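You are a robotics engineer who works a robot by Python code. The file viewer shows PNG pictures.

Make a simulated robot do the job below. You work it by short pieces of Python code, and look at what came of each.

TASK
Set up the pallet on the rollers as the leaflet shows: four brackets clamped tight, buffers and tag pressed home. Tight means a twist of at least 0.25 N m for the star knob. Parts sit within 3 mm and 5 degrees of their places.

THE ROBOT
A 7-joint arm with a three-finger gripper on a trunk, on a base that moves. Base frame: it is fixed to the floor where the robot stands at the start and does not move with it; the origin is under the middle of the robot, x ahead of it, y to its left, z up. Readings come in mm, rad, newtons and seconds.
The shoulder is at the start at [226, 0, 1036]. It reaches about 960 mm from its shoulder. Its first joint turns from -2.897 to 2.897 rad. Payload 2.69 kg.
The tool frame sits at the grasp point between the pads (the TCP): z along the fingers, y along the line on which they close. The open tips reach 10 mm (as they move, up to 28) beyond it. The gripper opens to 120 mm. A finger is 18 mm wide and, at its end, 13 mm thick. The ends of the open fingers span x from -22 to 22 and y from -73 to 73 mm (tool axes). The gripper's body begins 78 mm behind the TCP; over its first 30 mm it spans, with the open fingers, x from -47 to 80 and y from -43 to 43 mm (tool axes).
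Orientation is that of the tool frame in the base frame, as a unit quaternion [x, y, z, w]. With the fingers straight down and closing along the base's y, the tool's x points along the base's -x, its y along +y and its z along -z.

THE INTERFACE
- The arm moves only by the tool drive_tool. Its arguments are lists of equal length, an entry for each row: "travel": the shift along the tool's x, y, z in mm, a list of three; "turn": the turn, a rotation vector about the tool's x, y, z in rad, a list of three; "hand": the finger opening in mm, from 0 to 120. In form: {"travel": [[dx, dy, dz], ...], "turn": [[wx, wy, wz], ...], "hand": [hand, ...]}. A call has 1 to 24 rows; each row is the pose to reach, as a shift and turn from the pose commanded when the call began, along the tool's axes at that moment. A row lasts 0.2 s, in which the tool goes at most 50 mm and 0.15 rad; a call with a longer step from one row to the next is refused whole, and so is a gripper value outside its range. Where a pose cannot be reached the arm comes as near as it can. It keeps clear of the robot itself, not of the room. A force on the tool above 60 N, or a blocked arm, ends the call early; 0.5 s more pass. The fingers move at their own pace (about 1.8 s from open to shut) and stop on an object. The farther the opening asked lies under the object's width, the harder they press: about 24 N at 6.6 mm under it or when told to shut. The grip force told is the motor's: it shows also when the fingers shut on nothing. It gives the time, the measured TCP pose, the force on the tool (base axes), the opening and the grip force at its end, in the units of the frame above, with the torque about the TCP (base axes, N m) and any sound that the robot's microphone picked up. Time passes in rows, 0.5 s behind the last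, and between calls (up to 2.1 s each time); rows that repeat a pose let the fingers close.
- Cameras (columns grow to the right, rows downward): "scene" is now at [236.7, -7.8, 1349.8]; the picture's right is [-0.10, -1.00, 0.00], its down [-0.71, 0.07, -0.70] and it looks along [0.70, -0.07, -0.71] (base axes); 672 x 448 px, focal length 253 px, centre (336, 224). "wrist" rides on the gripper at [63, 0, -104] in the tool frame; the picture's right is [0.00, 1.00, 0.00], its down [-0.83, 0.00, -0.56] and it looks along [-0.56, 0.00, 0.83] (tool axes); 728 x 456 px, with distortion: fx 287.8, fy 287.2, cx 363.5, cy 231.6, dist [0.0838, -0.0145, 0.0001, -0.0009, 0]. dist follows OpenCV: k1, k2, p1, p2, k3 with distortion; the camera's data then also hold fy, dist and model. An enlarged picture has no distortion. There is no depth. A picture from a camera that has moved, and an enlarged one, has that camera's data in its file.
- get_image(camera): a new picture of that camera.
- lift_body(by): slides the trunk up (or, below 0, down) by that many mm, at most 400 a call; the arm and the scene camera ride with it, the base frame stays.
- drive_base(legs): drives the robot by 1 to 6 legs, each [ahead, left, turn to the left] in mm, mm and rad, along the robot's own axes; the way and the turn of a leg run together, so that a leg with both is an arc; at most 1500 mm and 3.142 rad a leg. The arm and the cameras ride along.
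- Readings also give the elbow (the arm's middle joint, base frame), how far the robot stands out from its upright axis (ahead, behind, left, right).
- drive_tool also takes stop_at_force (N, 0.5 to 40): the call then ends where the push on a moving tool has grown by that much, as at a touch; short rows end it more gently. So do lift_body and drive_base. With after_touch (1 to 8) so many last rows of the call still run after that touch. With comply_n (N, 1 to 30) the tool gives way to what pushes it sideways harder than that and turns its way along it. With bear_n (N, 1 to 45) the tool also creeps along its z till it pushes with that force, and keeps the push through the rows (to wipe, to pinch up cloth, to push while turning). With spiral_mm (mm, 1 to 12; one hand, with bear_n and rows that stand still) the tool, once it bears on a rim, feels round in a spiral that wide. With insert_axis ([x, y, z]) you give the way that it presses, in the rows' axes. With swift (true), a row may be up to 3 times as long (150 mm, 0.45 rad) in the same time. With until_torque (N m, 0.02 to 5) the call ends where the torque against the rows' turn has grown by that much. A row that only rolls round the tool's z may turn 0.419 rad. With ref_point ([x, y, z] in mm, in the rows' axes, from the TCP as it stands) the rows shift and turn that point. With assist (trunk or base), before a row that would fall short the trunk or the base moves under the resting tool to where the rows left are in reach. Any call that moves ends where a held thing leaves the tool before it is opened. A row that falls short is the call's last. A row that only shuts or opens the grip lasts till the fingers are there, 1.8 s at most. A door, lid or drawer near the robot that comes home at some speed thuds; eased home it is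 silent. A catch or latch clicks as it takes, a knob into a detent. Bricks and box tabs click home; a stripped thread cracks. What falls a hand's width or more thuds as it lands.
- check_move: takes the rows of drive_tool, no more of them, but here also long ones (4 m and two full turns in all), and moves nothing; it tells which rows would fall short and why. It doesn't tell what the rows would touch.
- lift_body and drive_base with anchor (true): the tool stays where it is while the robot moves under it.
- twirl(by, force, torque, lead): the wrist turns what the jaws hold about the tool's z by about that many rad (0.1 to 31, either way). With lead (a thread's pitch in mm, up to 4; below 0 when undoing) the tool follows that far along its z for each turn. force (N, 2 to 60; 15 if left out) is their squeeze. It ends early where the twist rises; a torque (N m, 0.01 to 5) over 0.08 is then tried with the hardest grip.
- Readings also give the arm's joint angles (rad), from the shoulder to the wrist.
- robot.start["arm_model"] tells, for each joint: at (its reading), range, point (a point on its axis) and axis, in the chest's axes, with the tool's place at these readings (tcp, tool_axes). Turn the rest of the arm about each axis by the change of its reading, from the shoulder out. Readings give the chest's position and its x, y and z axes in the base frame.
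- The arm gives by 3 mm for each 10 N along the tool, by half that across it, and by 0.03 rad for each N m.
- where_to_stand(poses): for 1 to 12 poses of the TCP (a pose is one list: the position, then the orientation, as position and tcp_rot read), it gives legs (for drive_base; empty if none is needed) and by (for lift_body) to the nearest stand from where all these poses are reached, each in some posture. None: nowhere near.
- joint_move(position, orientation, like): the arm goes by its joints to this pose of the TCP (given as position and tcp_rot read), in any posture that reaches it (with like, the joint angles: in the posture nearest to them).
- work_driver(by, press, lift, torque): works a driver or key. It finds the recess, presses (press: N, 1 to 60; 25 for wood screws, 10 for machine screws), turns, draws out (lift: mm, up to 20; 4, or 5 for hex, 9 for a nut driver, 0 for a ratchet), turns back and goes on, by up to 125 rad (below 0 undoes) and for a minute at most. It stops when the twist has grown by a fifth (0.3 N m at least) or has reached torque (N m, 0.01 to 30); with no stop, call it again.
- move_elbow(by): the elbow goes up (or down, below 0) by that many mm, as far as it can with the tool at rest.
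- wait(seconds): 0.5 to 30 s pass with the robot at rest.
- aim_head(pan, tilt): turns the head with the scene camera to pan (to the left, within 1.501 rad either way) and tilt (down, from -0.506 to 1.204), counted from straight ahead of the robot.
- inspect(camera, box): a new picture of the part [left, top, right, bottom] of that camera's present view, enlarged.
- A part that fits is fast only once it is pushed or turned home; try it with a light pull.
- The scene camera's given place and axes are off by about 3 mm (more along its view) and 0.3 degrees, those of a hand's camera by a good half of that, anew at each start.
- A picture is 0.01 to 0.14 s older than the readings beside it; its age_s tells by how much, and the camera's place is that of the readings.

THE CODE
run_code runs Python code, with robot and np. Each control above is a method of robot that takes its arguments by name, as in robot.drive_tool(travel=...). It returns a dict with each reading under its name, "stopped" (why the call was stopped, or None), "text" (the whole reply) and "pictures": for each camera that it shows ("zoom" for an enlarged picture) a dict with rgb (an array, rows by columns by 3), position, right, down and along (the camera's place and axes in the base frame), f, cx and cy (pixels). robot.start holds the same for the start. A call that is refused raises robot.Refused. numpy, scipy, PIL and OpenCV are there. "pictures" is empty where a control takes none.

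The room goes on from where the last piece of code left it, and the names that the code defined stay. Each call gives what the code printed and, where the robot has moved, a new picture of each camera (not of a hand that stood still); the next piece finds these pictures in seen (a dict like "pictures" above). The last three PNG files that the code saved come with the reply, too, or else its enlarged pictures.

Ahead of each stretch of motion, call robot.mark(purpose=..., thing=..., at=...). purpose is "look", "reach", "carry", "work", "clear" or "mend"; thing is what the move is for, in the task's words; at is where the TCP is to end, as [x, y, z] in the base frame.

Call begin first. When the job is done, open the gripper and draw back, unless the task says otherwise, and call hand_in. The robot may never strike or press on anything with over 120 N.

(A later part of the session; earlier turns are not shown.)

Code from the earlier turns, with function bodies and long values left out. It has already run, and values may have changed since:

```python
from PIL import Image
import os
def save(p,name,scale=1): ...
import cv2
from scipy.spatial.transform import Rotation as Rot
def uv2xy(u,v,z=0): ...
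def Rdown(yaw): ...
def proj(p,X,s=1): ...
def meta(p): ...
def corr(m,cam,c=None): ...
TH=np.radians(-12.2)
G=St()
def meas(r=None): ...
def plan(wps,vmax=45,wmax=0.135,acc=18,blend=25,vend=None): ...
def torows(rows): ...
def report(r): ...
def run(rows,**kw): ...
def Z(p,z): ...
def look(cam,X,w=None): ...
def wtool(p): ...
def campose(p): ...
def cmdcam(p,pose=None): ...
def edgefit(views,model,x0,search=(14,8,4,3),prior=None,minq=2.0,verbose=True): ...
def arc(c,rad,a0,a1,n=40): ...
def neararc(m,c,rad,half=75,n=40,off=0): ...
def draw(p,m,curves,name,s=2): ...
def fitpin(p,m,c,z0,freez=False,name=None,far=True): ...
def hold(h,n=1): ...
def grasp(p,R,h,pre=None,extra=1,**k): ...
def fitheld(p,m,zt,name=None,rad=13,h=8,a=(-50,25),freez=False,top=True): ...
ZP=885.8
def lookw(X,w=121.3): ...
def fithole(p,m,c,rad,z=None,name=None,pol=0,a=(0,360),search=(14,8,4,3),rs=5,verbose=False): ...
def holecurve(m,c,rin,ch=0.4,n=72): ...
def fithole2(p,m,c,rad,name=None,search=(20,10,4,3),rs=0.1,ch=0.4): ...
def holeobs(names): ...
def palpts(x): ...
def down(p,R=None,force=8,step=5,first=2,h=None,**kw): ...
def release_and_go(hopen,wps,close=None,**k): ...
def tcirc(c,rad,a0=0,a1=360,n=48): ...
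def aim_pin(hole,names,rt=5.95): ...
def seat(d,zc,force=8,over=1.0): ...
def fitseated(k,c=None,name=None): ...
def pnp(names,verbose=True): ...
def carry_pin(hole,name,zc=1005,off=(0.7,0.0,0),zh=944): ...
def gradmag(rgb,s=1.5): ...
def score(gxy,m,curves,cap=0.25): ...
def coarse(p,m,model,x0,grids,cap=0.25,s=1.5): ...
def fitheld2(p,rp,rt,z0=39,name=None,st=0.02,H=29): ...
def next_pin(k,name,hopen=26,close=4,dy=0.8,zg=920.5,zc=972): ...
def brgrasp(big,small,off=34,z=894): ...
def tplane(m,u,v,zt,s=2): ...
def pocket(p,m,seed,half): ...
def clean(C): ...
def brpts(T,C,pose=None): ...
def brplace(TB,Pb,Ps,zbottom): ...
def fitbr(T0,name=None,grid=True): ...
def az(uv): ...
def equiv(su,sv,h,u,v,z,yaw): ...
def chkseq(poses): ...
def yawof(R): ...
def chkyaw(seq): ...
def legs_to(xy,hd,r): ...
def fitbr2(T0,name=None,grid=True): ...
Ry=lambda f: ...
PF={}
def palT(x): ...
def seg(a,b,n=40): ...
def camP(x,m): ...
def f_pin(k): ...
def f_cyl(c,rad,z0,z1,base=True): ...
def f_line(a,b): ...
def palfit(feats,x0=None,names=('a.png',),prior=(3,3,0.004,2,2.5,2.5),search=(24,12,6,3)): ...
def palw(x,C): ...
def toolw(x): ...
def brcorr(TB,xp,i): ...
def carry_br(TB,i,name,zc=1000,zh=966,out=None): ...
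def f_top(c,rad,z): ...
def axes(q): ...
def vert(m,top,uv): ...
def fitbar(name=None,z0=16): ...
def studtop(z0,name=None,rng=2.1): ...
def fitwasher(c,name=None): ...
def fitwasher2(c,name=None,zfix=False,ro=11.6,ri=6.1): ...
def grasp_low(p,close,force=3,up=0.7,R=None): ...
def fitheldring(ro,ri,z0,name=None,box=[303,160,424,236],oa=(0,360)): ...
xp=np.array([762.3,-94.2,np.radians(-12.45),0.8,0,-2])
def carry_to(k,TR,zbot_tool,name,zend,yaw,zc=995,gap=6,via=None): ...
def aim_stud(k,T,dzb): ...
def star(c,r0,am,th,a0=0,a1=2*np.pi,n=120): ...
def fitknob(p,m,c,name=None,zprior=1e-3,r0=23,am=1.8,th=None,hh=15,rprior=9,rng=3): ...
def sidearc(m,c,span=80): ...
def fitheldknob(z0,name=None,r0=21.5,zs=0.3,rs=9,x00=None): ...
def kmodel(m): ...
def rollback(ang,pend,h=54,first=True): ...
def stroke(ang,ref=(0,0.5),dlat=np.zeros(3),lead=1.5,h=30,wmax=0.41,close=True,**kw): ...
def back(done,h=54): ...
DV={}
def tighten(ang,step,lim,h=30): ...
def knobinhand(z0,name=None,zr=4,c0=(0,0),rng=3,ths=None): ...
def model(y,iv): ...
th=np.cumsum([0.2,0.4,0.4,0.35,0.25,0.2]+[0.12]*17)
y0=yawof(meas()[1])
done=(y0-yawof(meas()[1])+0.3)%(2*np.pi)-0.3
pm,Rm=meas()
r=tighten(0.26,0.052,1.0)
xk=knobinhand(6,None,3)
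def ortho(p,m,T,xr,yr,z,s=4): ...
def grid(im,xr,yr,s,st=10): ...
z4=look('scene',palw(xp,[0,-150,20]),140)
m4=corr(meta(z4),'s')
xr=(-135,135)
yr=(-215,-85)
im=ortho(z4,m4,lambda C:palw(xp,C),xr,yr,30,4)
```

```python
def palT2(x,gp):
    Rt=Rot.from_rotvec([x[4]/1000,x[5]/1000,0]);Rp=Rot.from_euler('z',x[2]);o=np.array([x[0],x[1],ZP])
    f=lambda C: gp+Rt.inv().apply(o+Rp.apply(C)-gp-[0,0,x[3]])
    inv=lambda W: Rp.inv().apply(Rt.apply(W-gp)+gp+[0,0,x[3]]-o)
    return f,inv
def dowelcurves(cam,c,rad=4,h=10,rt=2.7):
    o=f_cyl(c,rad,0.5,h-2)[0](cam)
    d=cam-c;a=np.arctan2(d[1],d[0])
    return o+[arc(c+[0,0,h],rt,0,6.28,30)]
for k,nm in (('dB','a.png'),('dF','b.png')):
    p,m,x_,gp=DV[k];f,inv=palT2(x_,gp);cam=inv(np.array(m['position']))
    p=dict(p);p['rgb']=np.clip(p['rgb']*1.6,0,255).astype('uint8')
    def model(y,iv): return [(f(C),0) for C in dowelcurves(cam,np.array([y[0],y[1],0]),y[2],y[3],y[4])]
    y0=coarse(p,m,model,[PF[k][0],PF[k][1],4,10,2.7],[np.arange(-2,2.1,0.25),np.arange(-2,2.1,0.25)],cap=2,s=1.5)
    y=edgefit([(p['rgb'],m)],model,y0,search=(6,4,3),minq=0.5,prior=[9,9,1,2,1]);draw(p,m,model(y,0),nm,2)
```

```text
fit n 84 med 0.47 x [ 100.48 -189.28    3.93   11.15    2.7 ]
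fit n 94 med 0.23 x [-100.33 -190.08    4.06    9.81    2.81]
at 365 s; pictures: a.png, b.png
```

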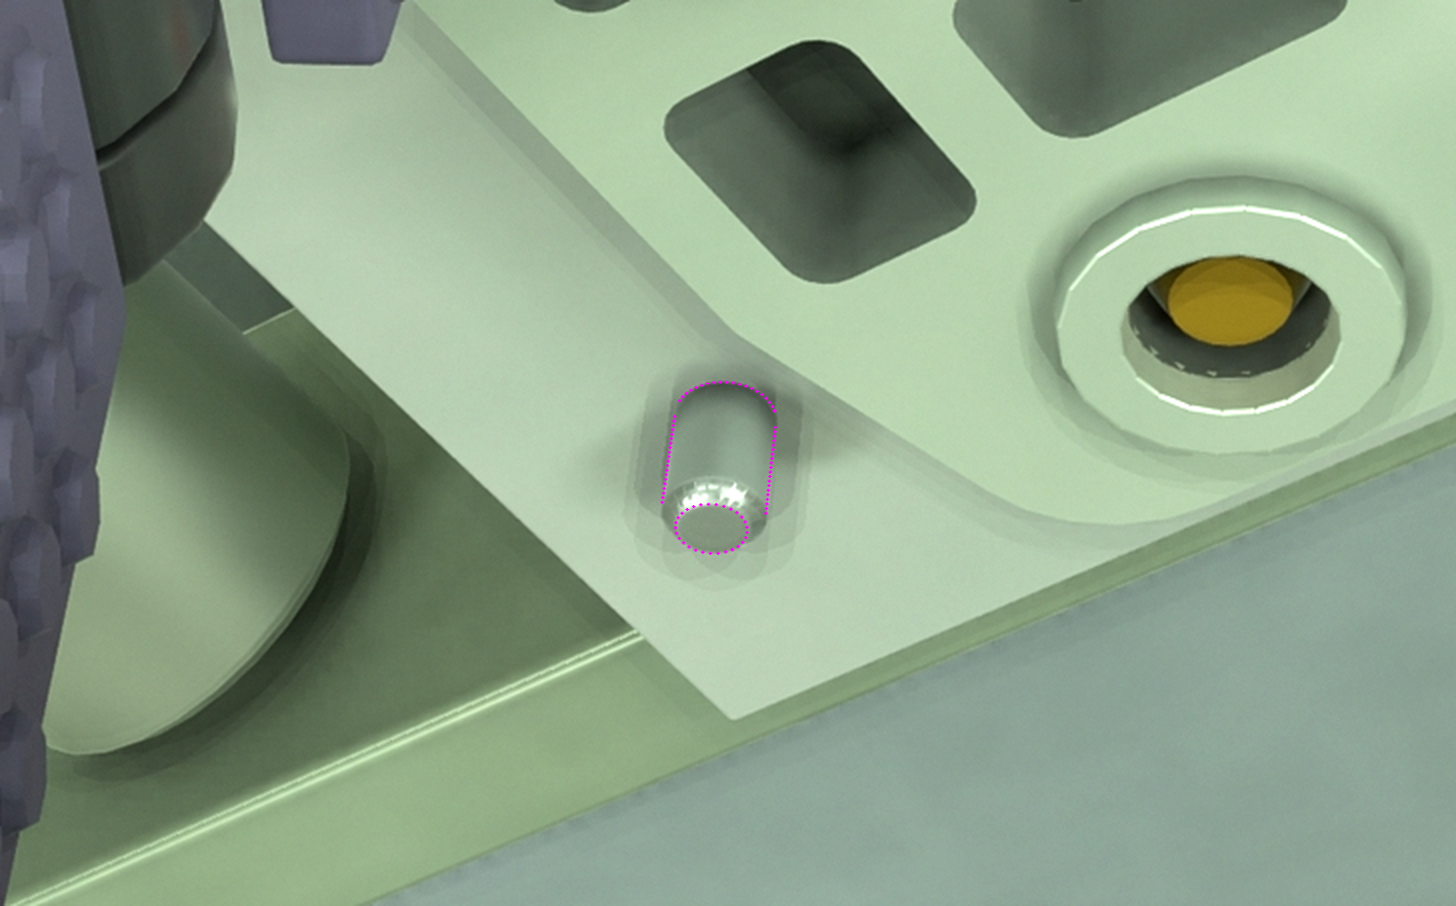

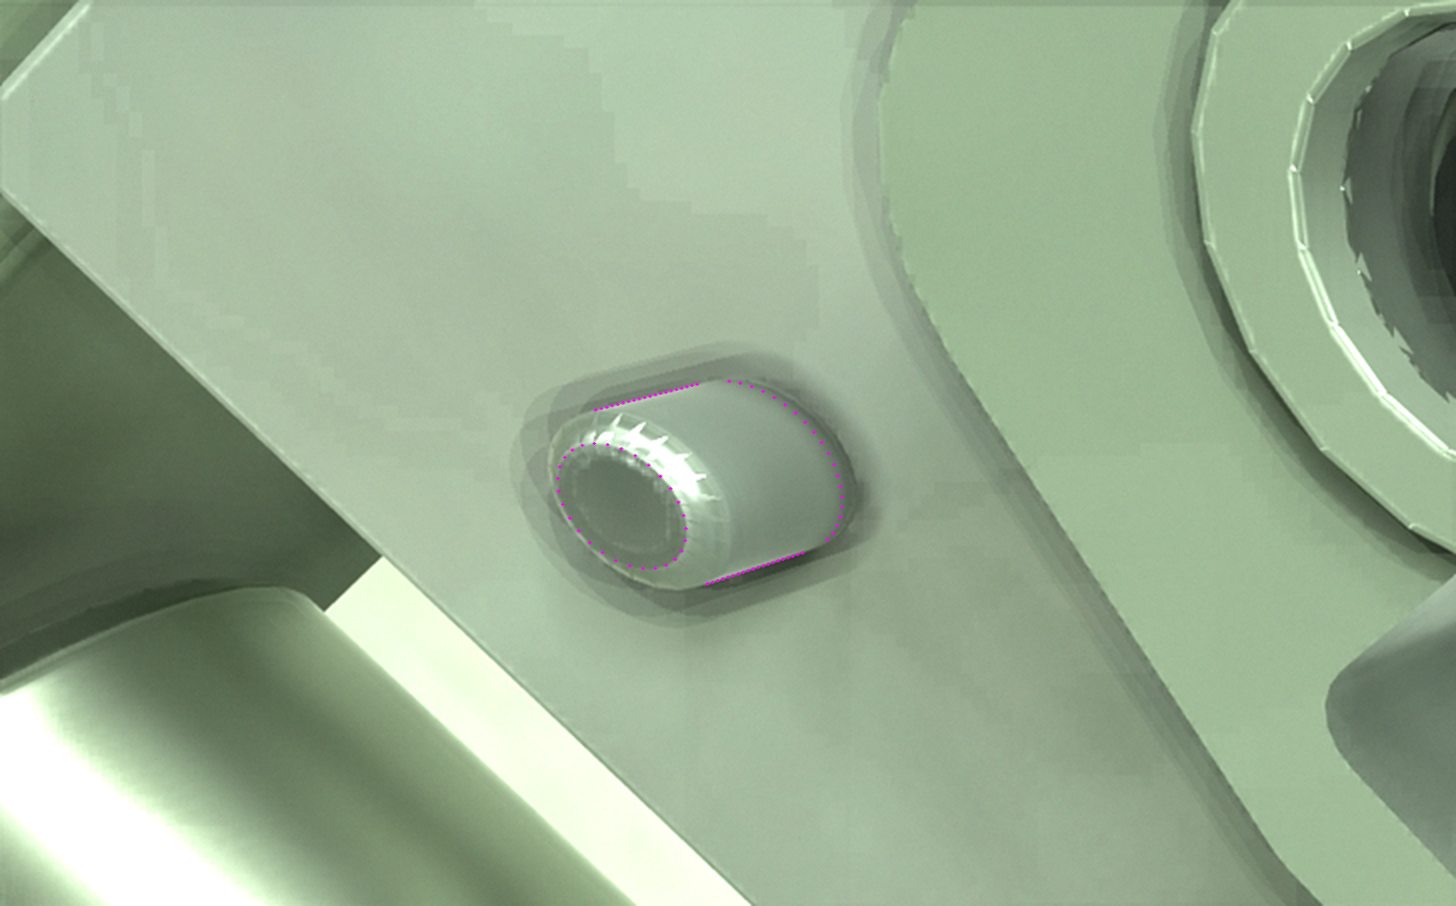

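```python
PF['dB']=np.array([100.1,-189.4,0]);PF['dF']=np.array([-100.1,-189.4,0])
O2=np.array([1189.2,-212.3,881.7])
Rb=Rdown(TH-np.pi/2);tb=Z(O2,918)-Rb.apply([0,0.5,0])
wps=[(Z(G.p,1010),None,None),(Z(tb,978)+uv2xy(-20,5),Rb,42),(tb,None,None)]
rows=plan(wps,blend=22,acc=16,vend=7,vmax=46)
t=robot.check_move(**torows(rows))['text'];print(len(rows),t);assert t.startswith('every')
robot.mark(purpose='reach',thing='first orange buffer',at=list(Z(tb,897)))
r=release_and_go(57,wps,blend=22,acc=16,vend=7,vmax=46)
p=lookw(O2-[0,0,8],140);save(p,'a.png',2)
```

```text
15 every row is in reach
t 369.2 pos [1190.1 -210.8  917.1] err [ 1.39  1.39 -0.9 ] rerr(mrad) [3.11 2.51 7.54] F [0.7, -0.2, -1.2] T [-0.03, -0.02, 0.0] w 42.2 gf 0.0 stop None
    joint angles: [-0.721, 1.738, 1.534, 0.742, -1.653, -1.723, 1.595] | joints allow a turn about the tool's z of: [1.396, -4.538]
at 369 s; pictures: scene, wrist, a.png
```

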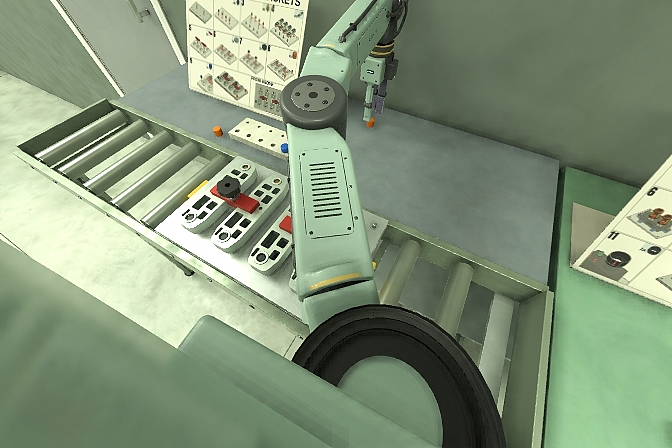

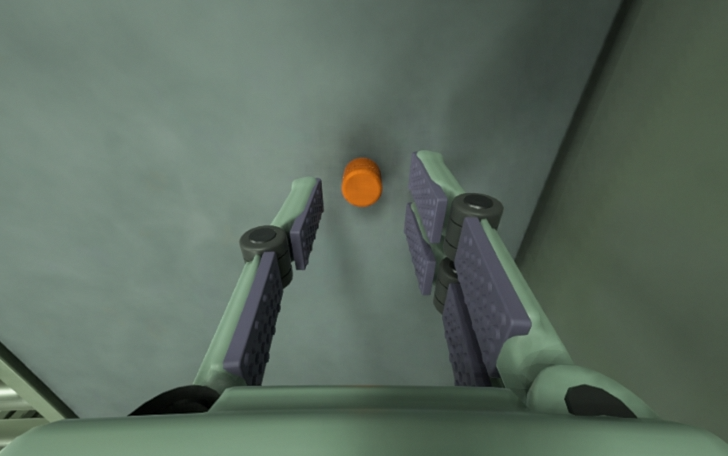

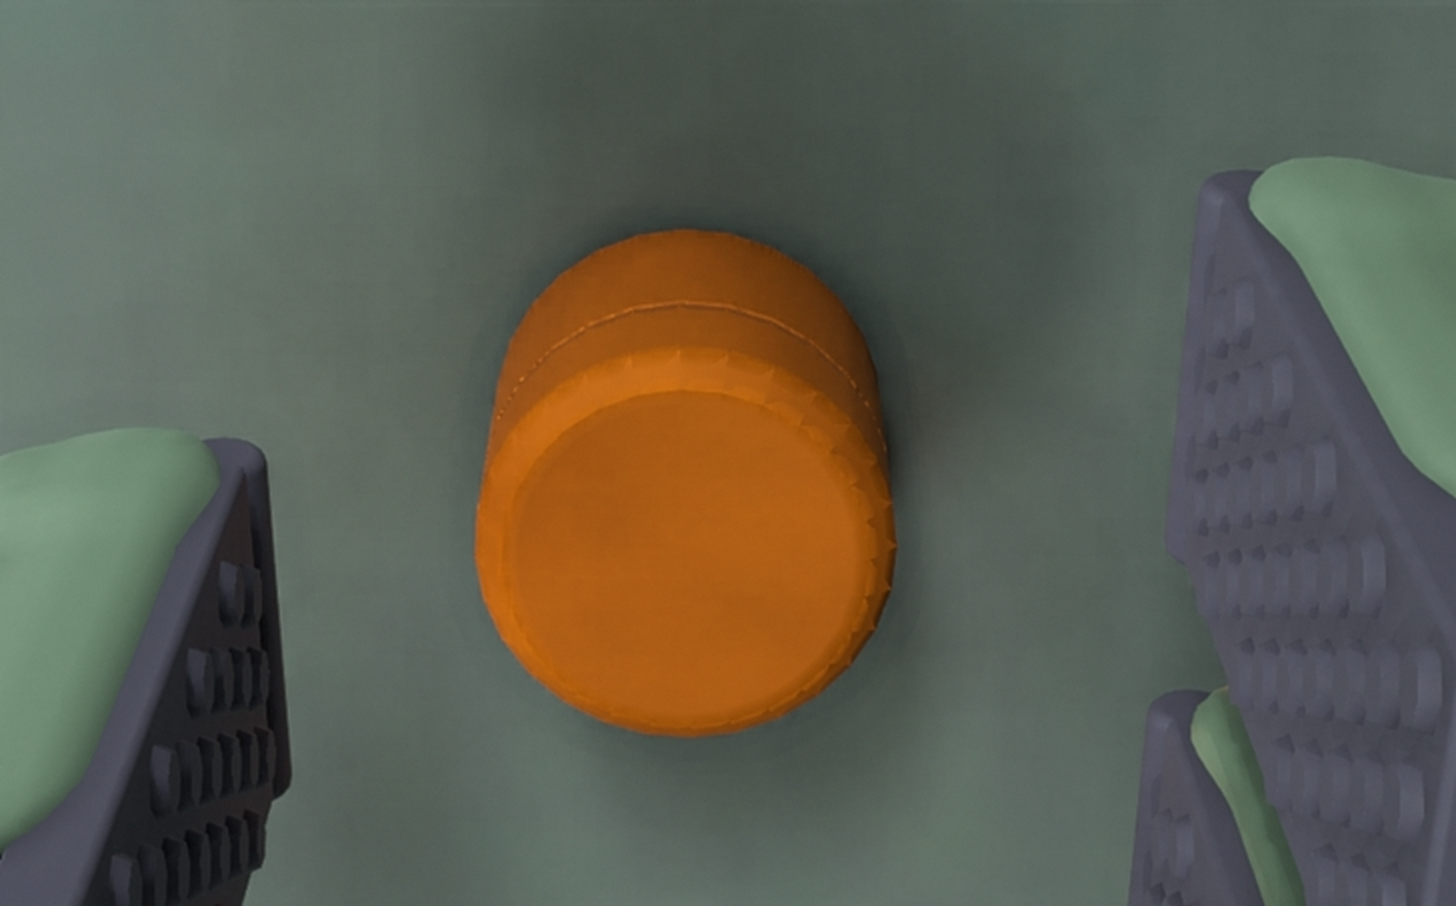

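```python
pm,Rm=meas();G.p=pm-[1.0,0,0.5];G.R=Rot.from_rotvec([0.002,0.001,0])*Rdown(yawof(Rm))
def cylmodel(rad,H,ch,tilt=False,sides=True):
    def model(x,iv):
        t=(np.array(x[:3]),Rot.from_rotvec([x[4]/1000,x[5]/1000,0]) if tilt else Rot.identity());h=x[3]
        L=[(brpts(t,arc([0,0,h-0.3],rad,np.radians(-65),np.radians(65),40)),0),(brpts(t,arc([0,0,ch],rad,np.radians(92),np.radians(135),16)),0),(brpts(t,arc([0,0,ch],rad,np.radians(225),np.radians(268),16)),0),(brpts(t,arc([0,0,ch*0.8],rad-ch*0.12,np.radians(140),np.radians(220),25)),0)]
        if sides:
            a=np.arccos(rad/63.)
            for s in (1,-1): L.append((brpts(t,seg([rad*np.cos(a),s*rad*np.sin(a),ch],[rad*np.cos(a),s*rad*np.sin(a),h-1],12)),0))
        return L
    return model
def fitcyl(z0,rad=10,H=18,ch=2,name=None,c0=(0,0),rng=3,zr=3,hs=9,zs=9,sides=True):
    p=lookw(G.p+G.R.apply([c0[0],c0[1],z0+H/2]));m=cmdcam(p);model=cylmodel(rad,H,ch,sides=sides)
    x0=coarse(p,m,model,[c0[0],c0[1],z0,H],[np.arange(-rng,rng+.1,0.4),np.arange(-rng,rng+.1,0.4),np.arange(-zr,zr+.1,1)],cap=4,s=2)
    x=edgefit([(p['rgb'],m)],model,x0,search=(8,5,3),minq=1,prior=[9,9,zs,hs])
    if name: draw(p,m,model(x,0),name,2)
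    return x
xb=fitcyl(36,name='a.png');cb=G.p+G.R.apply(xb[:3]);print(cb)
```

```text
fit n 79 med 0.71 x [ 0.4  -2.1  27.98 16.39]
[1187.1  -209.92  888.63]
at 369 s; pictures: a.png
```

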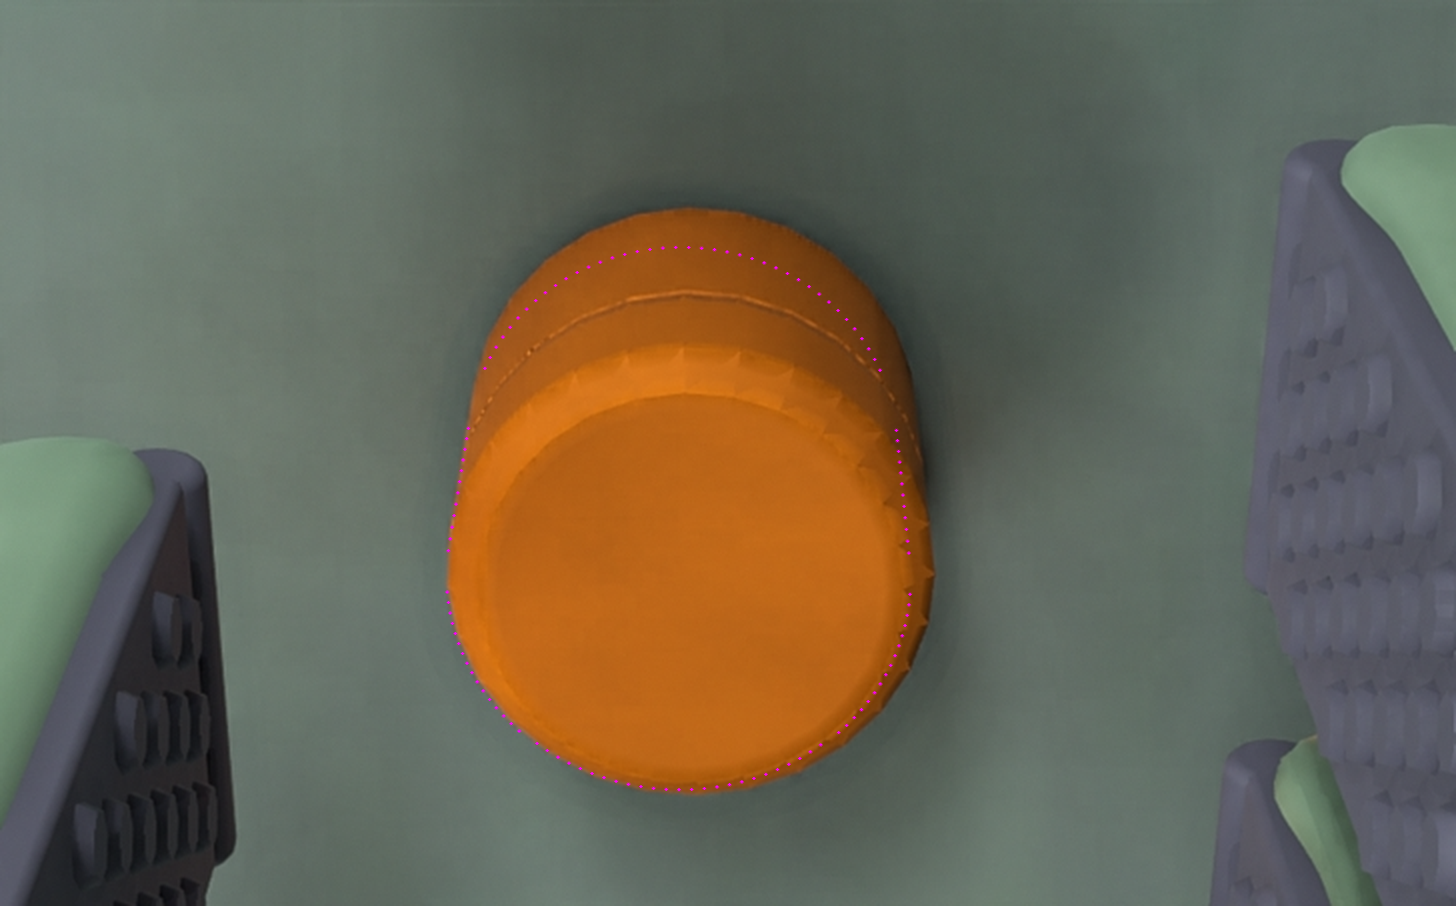

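```python
xb=fitcyl(35,rad=11,name='a.png',c0=(-1,-1.5));cb=G.p+G.R.apply(xb[:3]);print(cb)
```

```text
fit n 124 med 0.24 x [-2.59 -1.68 34.97 20.23]
[1186.89 -212.93  881.62]
at 369 s; pictures: a.png
```

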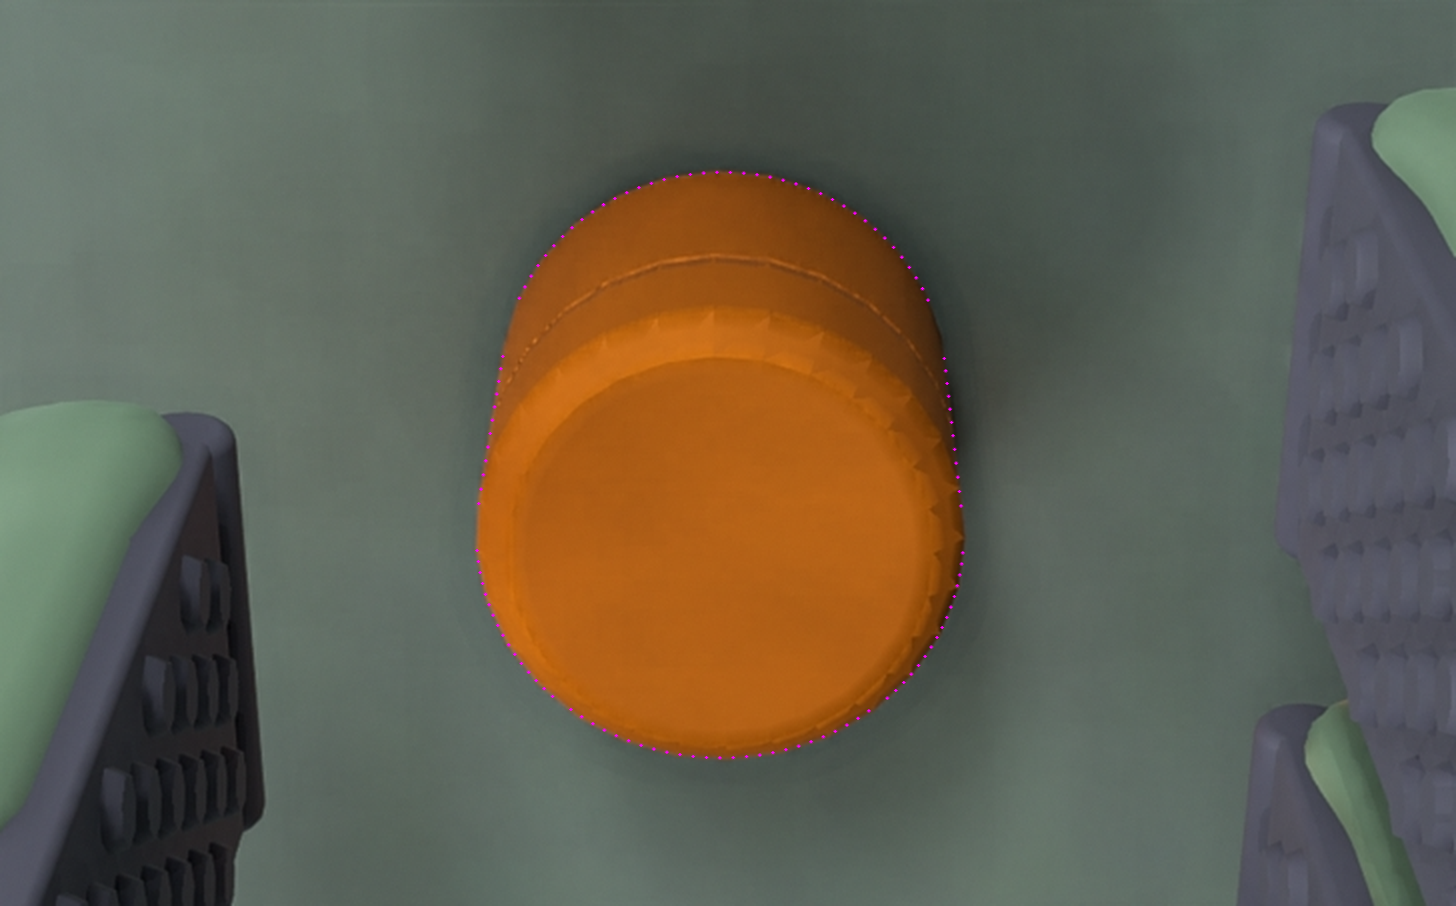

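```python
Rb=Rdown(TH-np.pi/2)
tb=Z(cb,G.p[2]-21.8)-Rb.apply([-0.3,0.5,0])
r=grasp_low(tb,10,up=0,R=Rb)
xb=fitcyl(13,rad=11,H=20,name='a.png',c0=(0,0.4),rng=2,sides=False,hs=0.3)
```

```text
t 371.7 pos [1187.4 -211.3  895.5] err [0.93 1.23 0.7 ] rerr(mrad) [ 0.3   2.81 -2.45] F [-0.5, 0.5, 0.9] T [0.01, 0.01, 0.01] w 21.2 gf 23.6 stop None
    mean force: [-0.2, 0.2, 0.33] | joint angles: [-0.75, 1.71, 1.555, 0.803, -1.66, -1.681, 1.574] | joints allow a turn about the tool's z of: [1.396, -4.538]
fit n 99 med 0.5 x [-0.98  0.32 11.83 19.99]
at 372 s; pictures: scene, wrist, a.png
```

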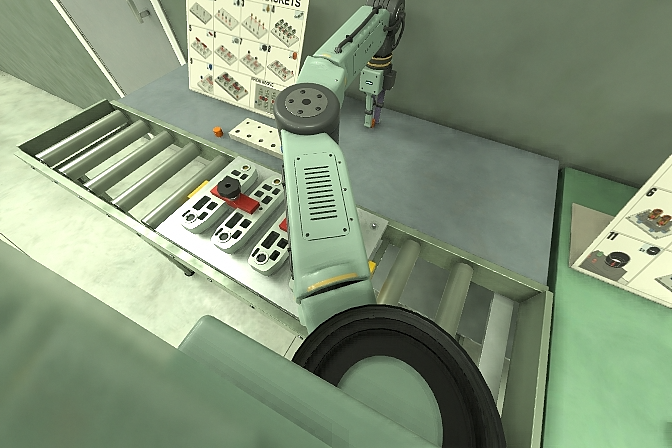

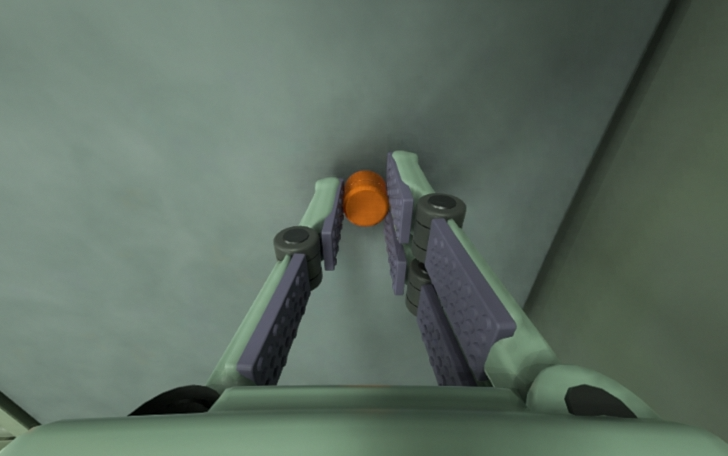

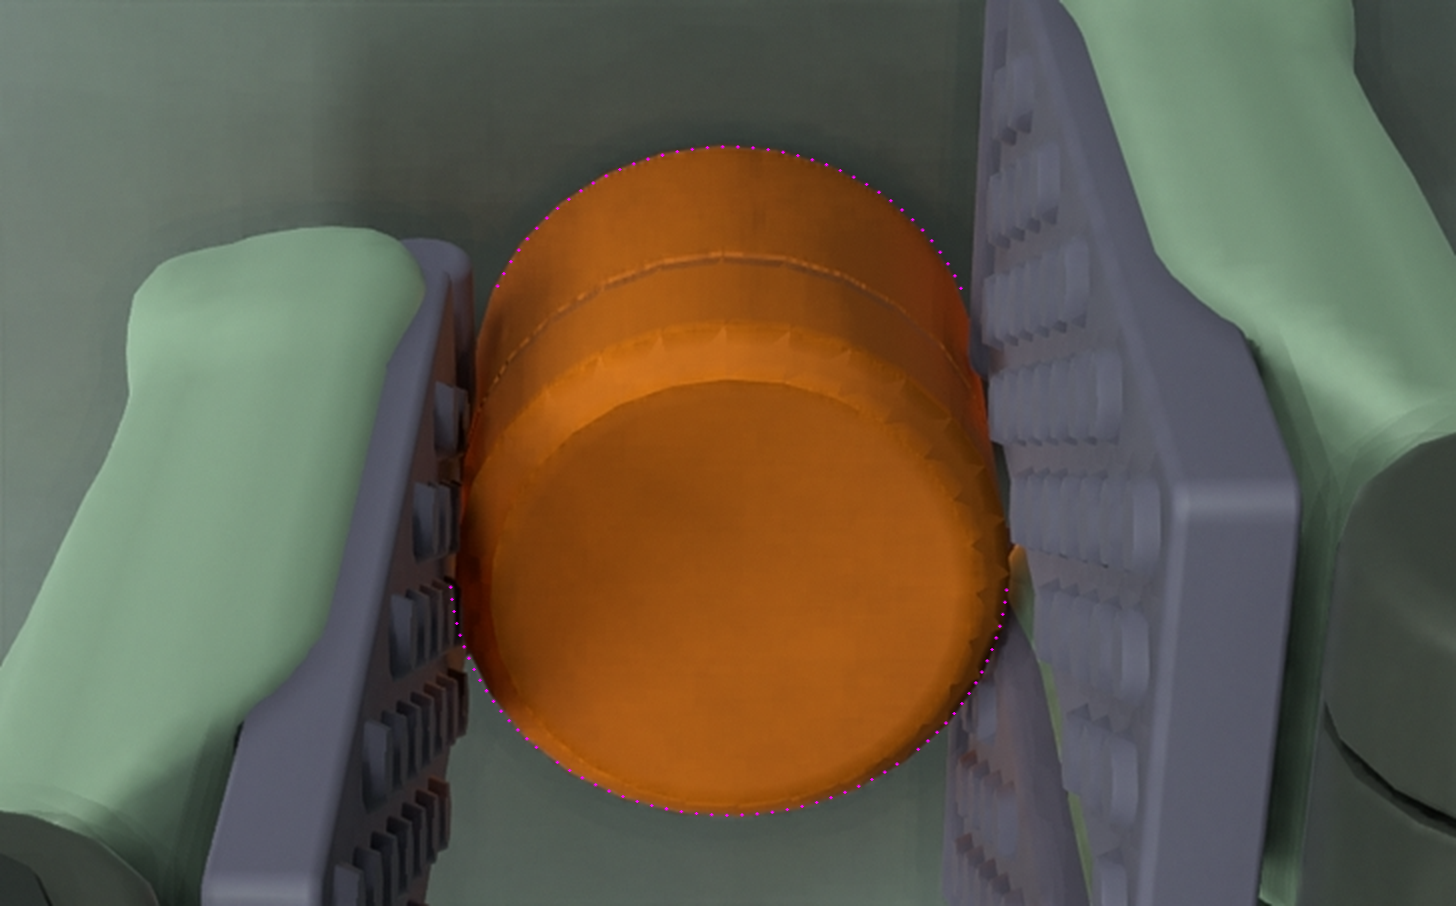

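```python
def carry_pal(k,off,zbot_tool,zbot,name,zend,yaw,via,zc=985,check=True,**kk):
    R=Rdown(yaw);S=palw(xp,PF[k]);p=Z(S-R.apply([off[0],off[1],0]),ZP+zbot+zbot_tool)
    wps=via+[(Z(p,zc),R,None),(p,None,None)]
    rows=plan(wps,**{**dict(blend=30,acc=13,vmax=45,wmax=0.14,vend=5),**kk})
    t=robot.check_move(**torows(rows))['text'];print(len(rows),t);assert t.startswith('every')
    robot.mark(purpose='carry',thing=name,at=list(Z(p,zend)))
    return run(rows)
MASK=np.zeros((456,728),'uint8')
for P in ([(312,176),(345,176),(340,272),(324,280),(282,388),(200,388),(270,255),(272,228),(296,222)],[(383,150),(421,147),(438,190),(468,195),(468,222),(548,362),(600,365),(660,398),(728,425),(728,456),(430,388),(403,312),(382,294)],[(340,167),(392,167),(392,231),(340,231)],[(0,425),(130,410),(170,382),(560,382),(728,456),(0,456)]):
    cv2.fillPoly(MASK,[np.array(P)],1)
MASK=cv2.dilate(MASK,np.ones((7,7),'uint8'))
BOX=[((-106,c-29,0),(101,c+29,30.5)) for c in (135,45,-45,-135)]+[((-17,c-52,30),(17,c+52,42)) for c in (90,-90)]+[((-23,c-23,42),(23,c+23,78)) for c in (90,-90)]
def visible(C,x,extra=[]):
    m=cmdcam(seen['wrist']);W=palT(x)(C);uv=proj(m,W);cam=camP(x,m)
    if ((W-m['position'])@m['along']).min()<30: return False
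    if uv[:,0].min()<12 or uv[:,0].max()>716 or uv[:,1].min()<12 or uv[:,1].max()>440: return False
    if MASK[uv[:,1].astype(int),uv[:,0].astype(int)].any(): return False
    for t in np.linspace(0.02,0.6,40):
        Q=C+(cam-C)*t
        for lo,hi in BOX+extra:
            if ((Q>lo)&(Q<hi)).all(1).any(): return False
    return True
def autofeats(near,x,extra=[],n=8):
    F=[]
    for sx in (130,-130):
        for y in range(-208,200,26): F.append(('e%d'%sx,np.array([sx,y,0.]),np.array([sx,min(y+26,208),0.])))
    for sy in (210,-210):
        for x_ in range(-128,120,26):
            if -50<x_+13<50: continue
            F.append(('s%d'%sy,np.array([x_,sy,0.]),np.array([min(x_+26,128),sy,0.])))
    o={}
    for g,a_,b_ in F:
        if visible(seg(a_,b_,6),x,extra): o.setdefault(g,[]).append((np.linalg.norm((a_+b_)/2-near),a_,b_))
    fs=[]
    for g,L in o.items():
        L.sort(key=lambda e:e[0])
        for e in ([L[0],L[len(L)//2],L[-1]] if len(L)>3 else L)[:3]:
            if e[0]<260: fs.append((e[0],f_line(e[1],e[2])))
    for k in 'F1 F2 F3 F4 B1 B2 B3 B4'.split():
        rt=5.95 if k[0]=='F' else 3.95;d=np.linalg.norm(PF[k]-near)
        if d<130 and visible(arc(PF[k]+[0,0,34],8,0,6.28,8),x,extra): fs.append((0,f_top(PF[k],rt,29)))
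    fs.sort(key=lambda e:e[0]);return [f for d,f in fs[:n]]
r=carry_pal('dB',xb[:2],xb[2]+20,17.5,'first orange buffer',ZP+xb[2]+20,TH-np.pi/2,[(Z(G.p,955)+uv2xy(-10,-4),None,None)],zc=975)
xb=fitcyl(xb[2],rad=11,H=20,c0=xb[:2],rng=0.8,zr=0,sides=False,hs=0.3,zs=0.2)
fs=autofeats(PF['dB'],xp);print(len(fs))
x=palfit(fs,xp,search=(24,12,6,3),prior=(3,3,0.006,3,6,6),names=('c.png',))
hb=brpts((xb[:3],Rot.identity()),np.array([[0,0,20.]]),toolw(x))[0];S=palw(x,PF['dB']);print(hb,S,S-hb)
```

```text
14 every row is in reach
t 374.9 pos [ 819.2 -298.3  936.9] err [0.09 1.4  1.77] rerr(mrad) [ 0.3   2.81 -2.45] F [-0.5, 0.1, 0.1] T [0.02, 0.02, -0.03] w 21.2 gf 24.2 stop None
    joint angles: [-1.543, 1.801, 1.21, 2.375, -1.991, -1.646, 0.744] | joints allow a turn about the tool's z of: [2.269, -0.698]
fit n 99 med 0.43 x [-1.05  0.33 11.88 20.  ]
3
fit n 107 med 0.24 x [762.23 -94.25  -0.21  -1.21   0.1   -2.17]
pallet [762.23 -94.25] -12.293221260757667 dz -1.212142351981488 tilt [ 0.1  -2.17]
[ 819.28 -300.8   902.04] [ 819.71 -300.62  885.8 ] [  0.43   0.18 -16.24]
at 375 s; pictures: scene, wrist, c.png
```

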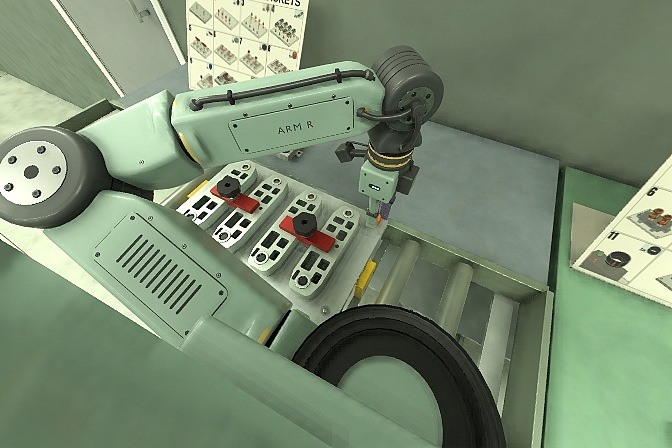

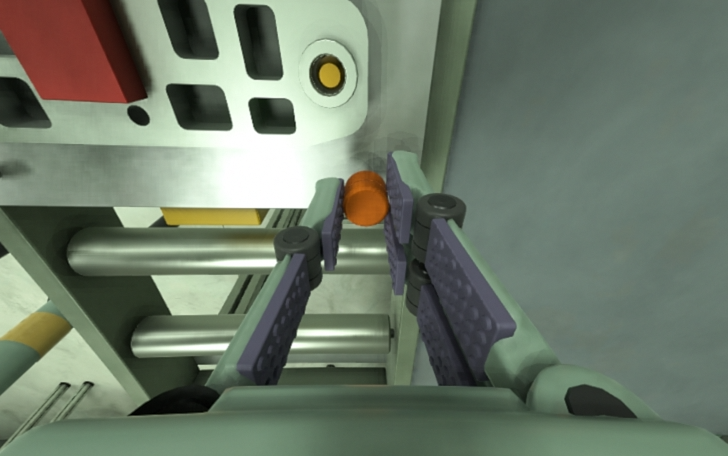

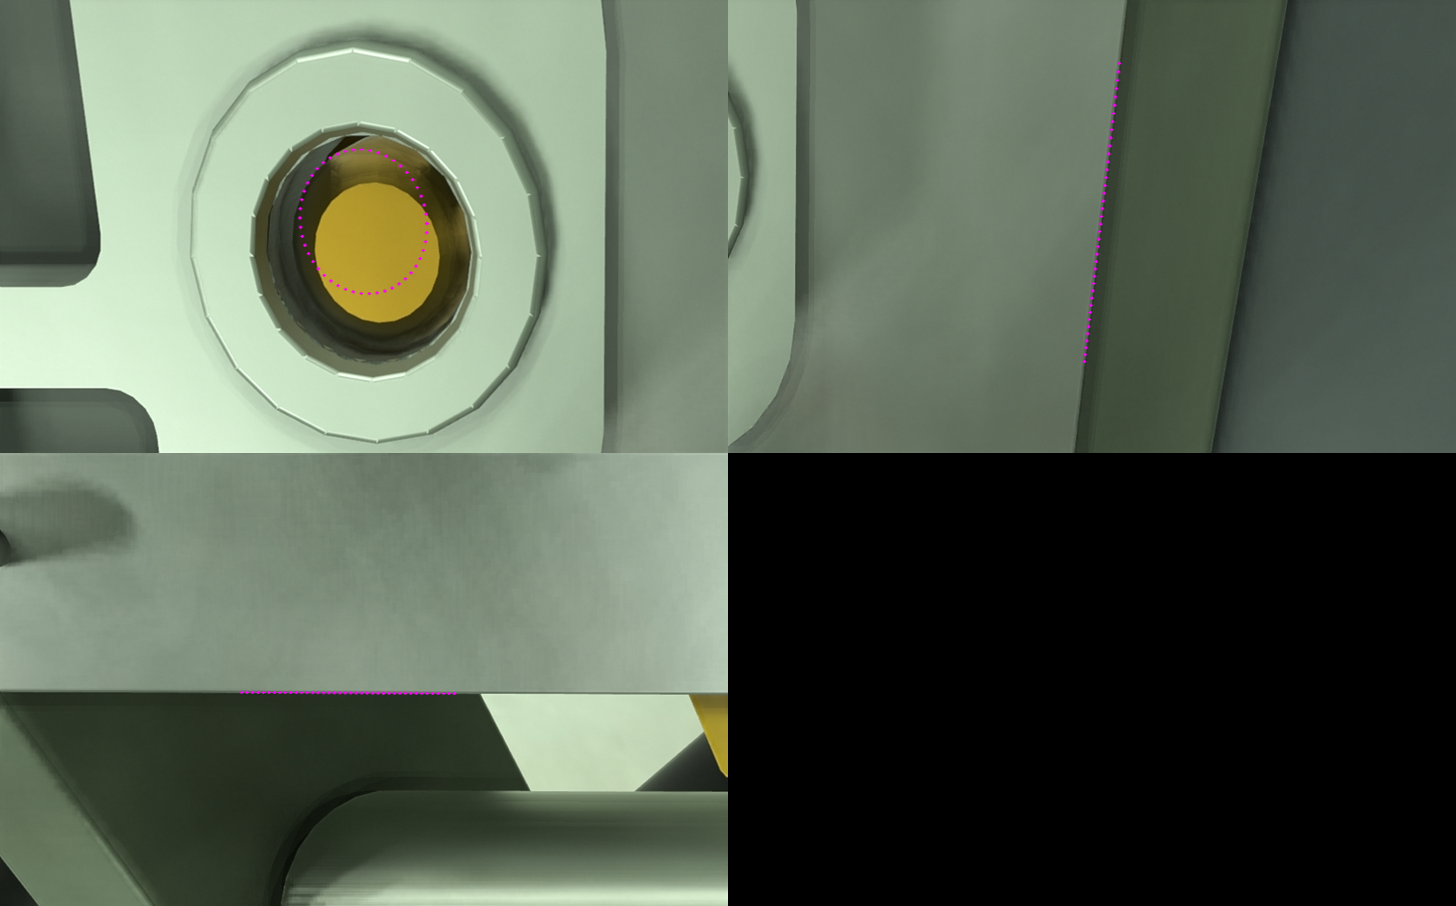

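```python
FdB=[f_line([-105,-210,0],[-60,-210,0]),f_line([-30,-210,0],[10,-210,0]),f_line([20,-210,0],[58,-210,0]),f_line([130,-100,0],[130,-135,0]),f_line([130,-140,0],[130,-178,0]),f_top(PF['B4'],3.95,29)]
x=palfit(FdB,xp+[0.4,-1.7,0,1.5,0,0],search=(24,12,6,3),prior=(3,3,0.006,3,6,6),names=('c.png',))
hb=brpts((xb[:3],Rot.identity()),np.array([[0,0,20.]]),toolw(x))[0];S=palw(x,PF['dB']);print(hb,S,S-hb)
zs_=look('scene',Z(S,900),50);save(zs_,'b.png',2)
```

```text
fit n 243 med 0.26 x [761.72 -96.82  -0.21   2.06 -16.99   0.99]
pallet [761.72 -96.82] -12.095194121340503 dz 2.061193536607913 tilt [-16.99   0.99]
[ 819.18 -301.35  905.33] [ 819.91 -302.99  885.8 ] [  0.74  -1.65 -19.53]
at 375 s; pictures: c.png, b.png
```

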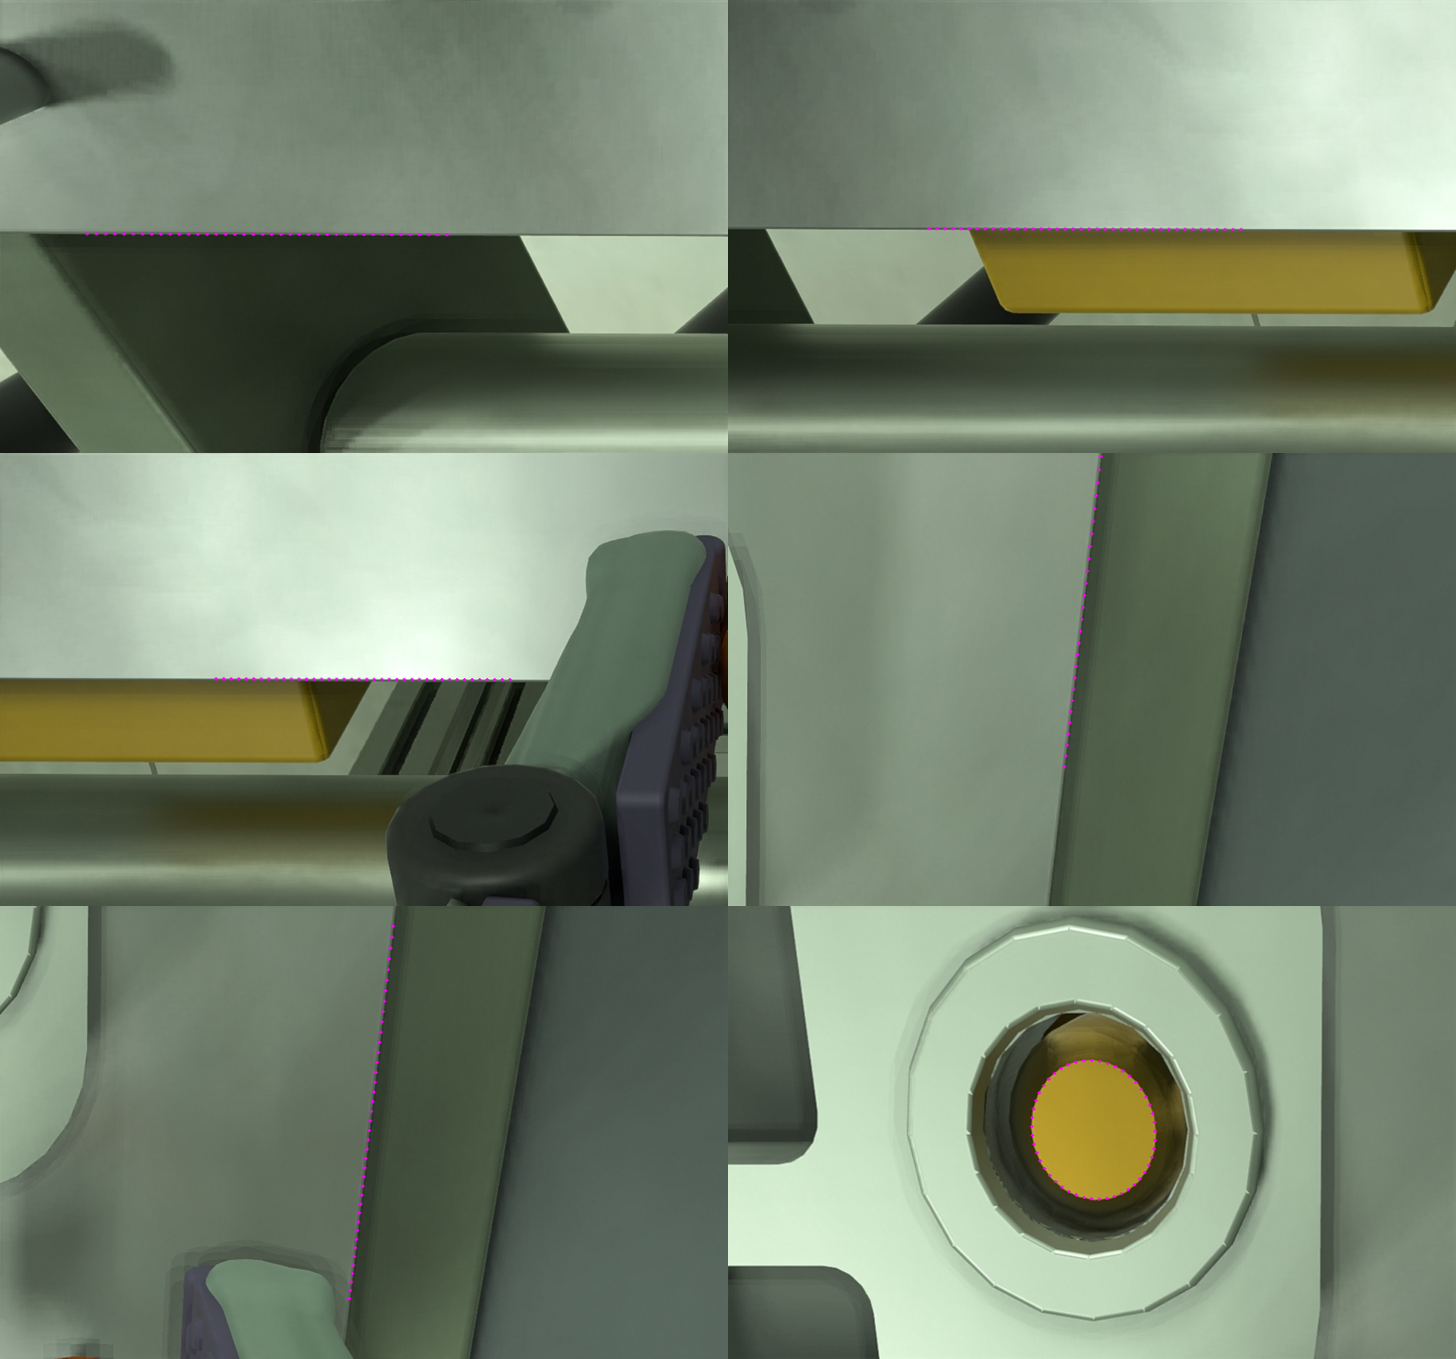

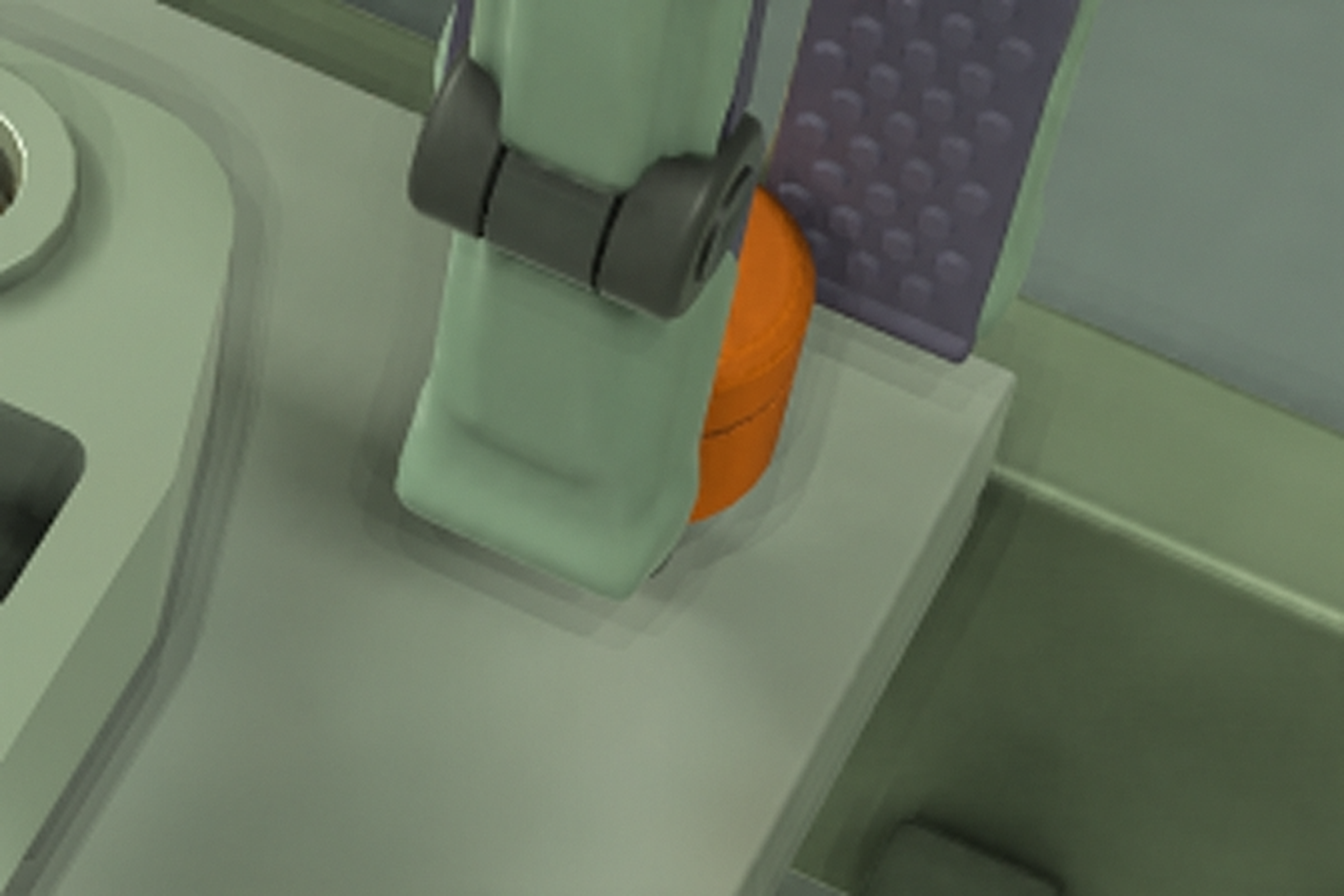

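```python
z0=G.p[2];dd=np.array([0.55,-1.3,0])
rows=[(G.p+dd-[0,0,z],G.R,G.h) for z in (1.5,4,6.5,8.5,10,12,14,16,18,19.5)]
e0=meas()[0]-G.p
r=run(rows,stop_at_force=6)
if r['stopped']: G.p[2]=meas()[0][2]-e0[2]
print('went down',z0-G.p[2])
xb=fitcyl(xb[2],rad=11,H=20,c0=xb[:2],rng=0.8,zr=2,sides=False,hs=0.3)
x=palfit(FdB,xp+[0.4,-1.7,0,1.5,0,0],search=(24,12,6,3),prior=(3,3,0.006,3,6,6),names=('c.png',));os.remove('c.png')
hb=brpts((xb[:3],Rot.identity()),np.array([[0,0,20.]]),toolw(x))[0];S=palw(x,PF['dB']);print(hb,S,S-hb)
zs_=look('scene',Z(S,900),50);save(zs_,'b.png')
```

```text
t 377.2 pos [ 820.6 -300.5  916.8] err [0.94 0.5  1.17] rerr(mrad) [-0.3  -2.81 -2.45] F [-0.2, -0.2, 2.2] T [-0.05, -0.04, -0.03] w 21.2 gf 23.6 stop None
    joint angles: [-1.543, 1.792, 1.257, 2.395, -1.95, -1.613, 0.738] | joints allow a turn about the tool's z of: [2.269, -0.873] | heard: snap
went down 19.5
fit n 99 med 0.29 x [-1.16  0.36 12.12 20.11]
fit n 230 med 0.24 x [761.42 -96.63  -0.21   3.07 -17.5   -1.59]
pallet [761.42 -96.63] -12.055476004861141 dz 3.0697423394559538 tilt [-17.5   -1.59]
[ 819.81 -302.77  886.61] [ 819.76 -302.75  885.8 ] [-0.05  0.02 -0.81]
at 377 s; pictures: scene, wrist, b.png
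```

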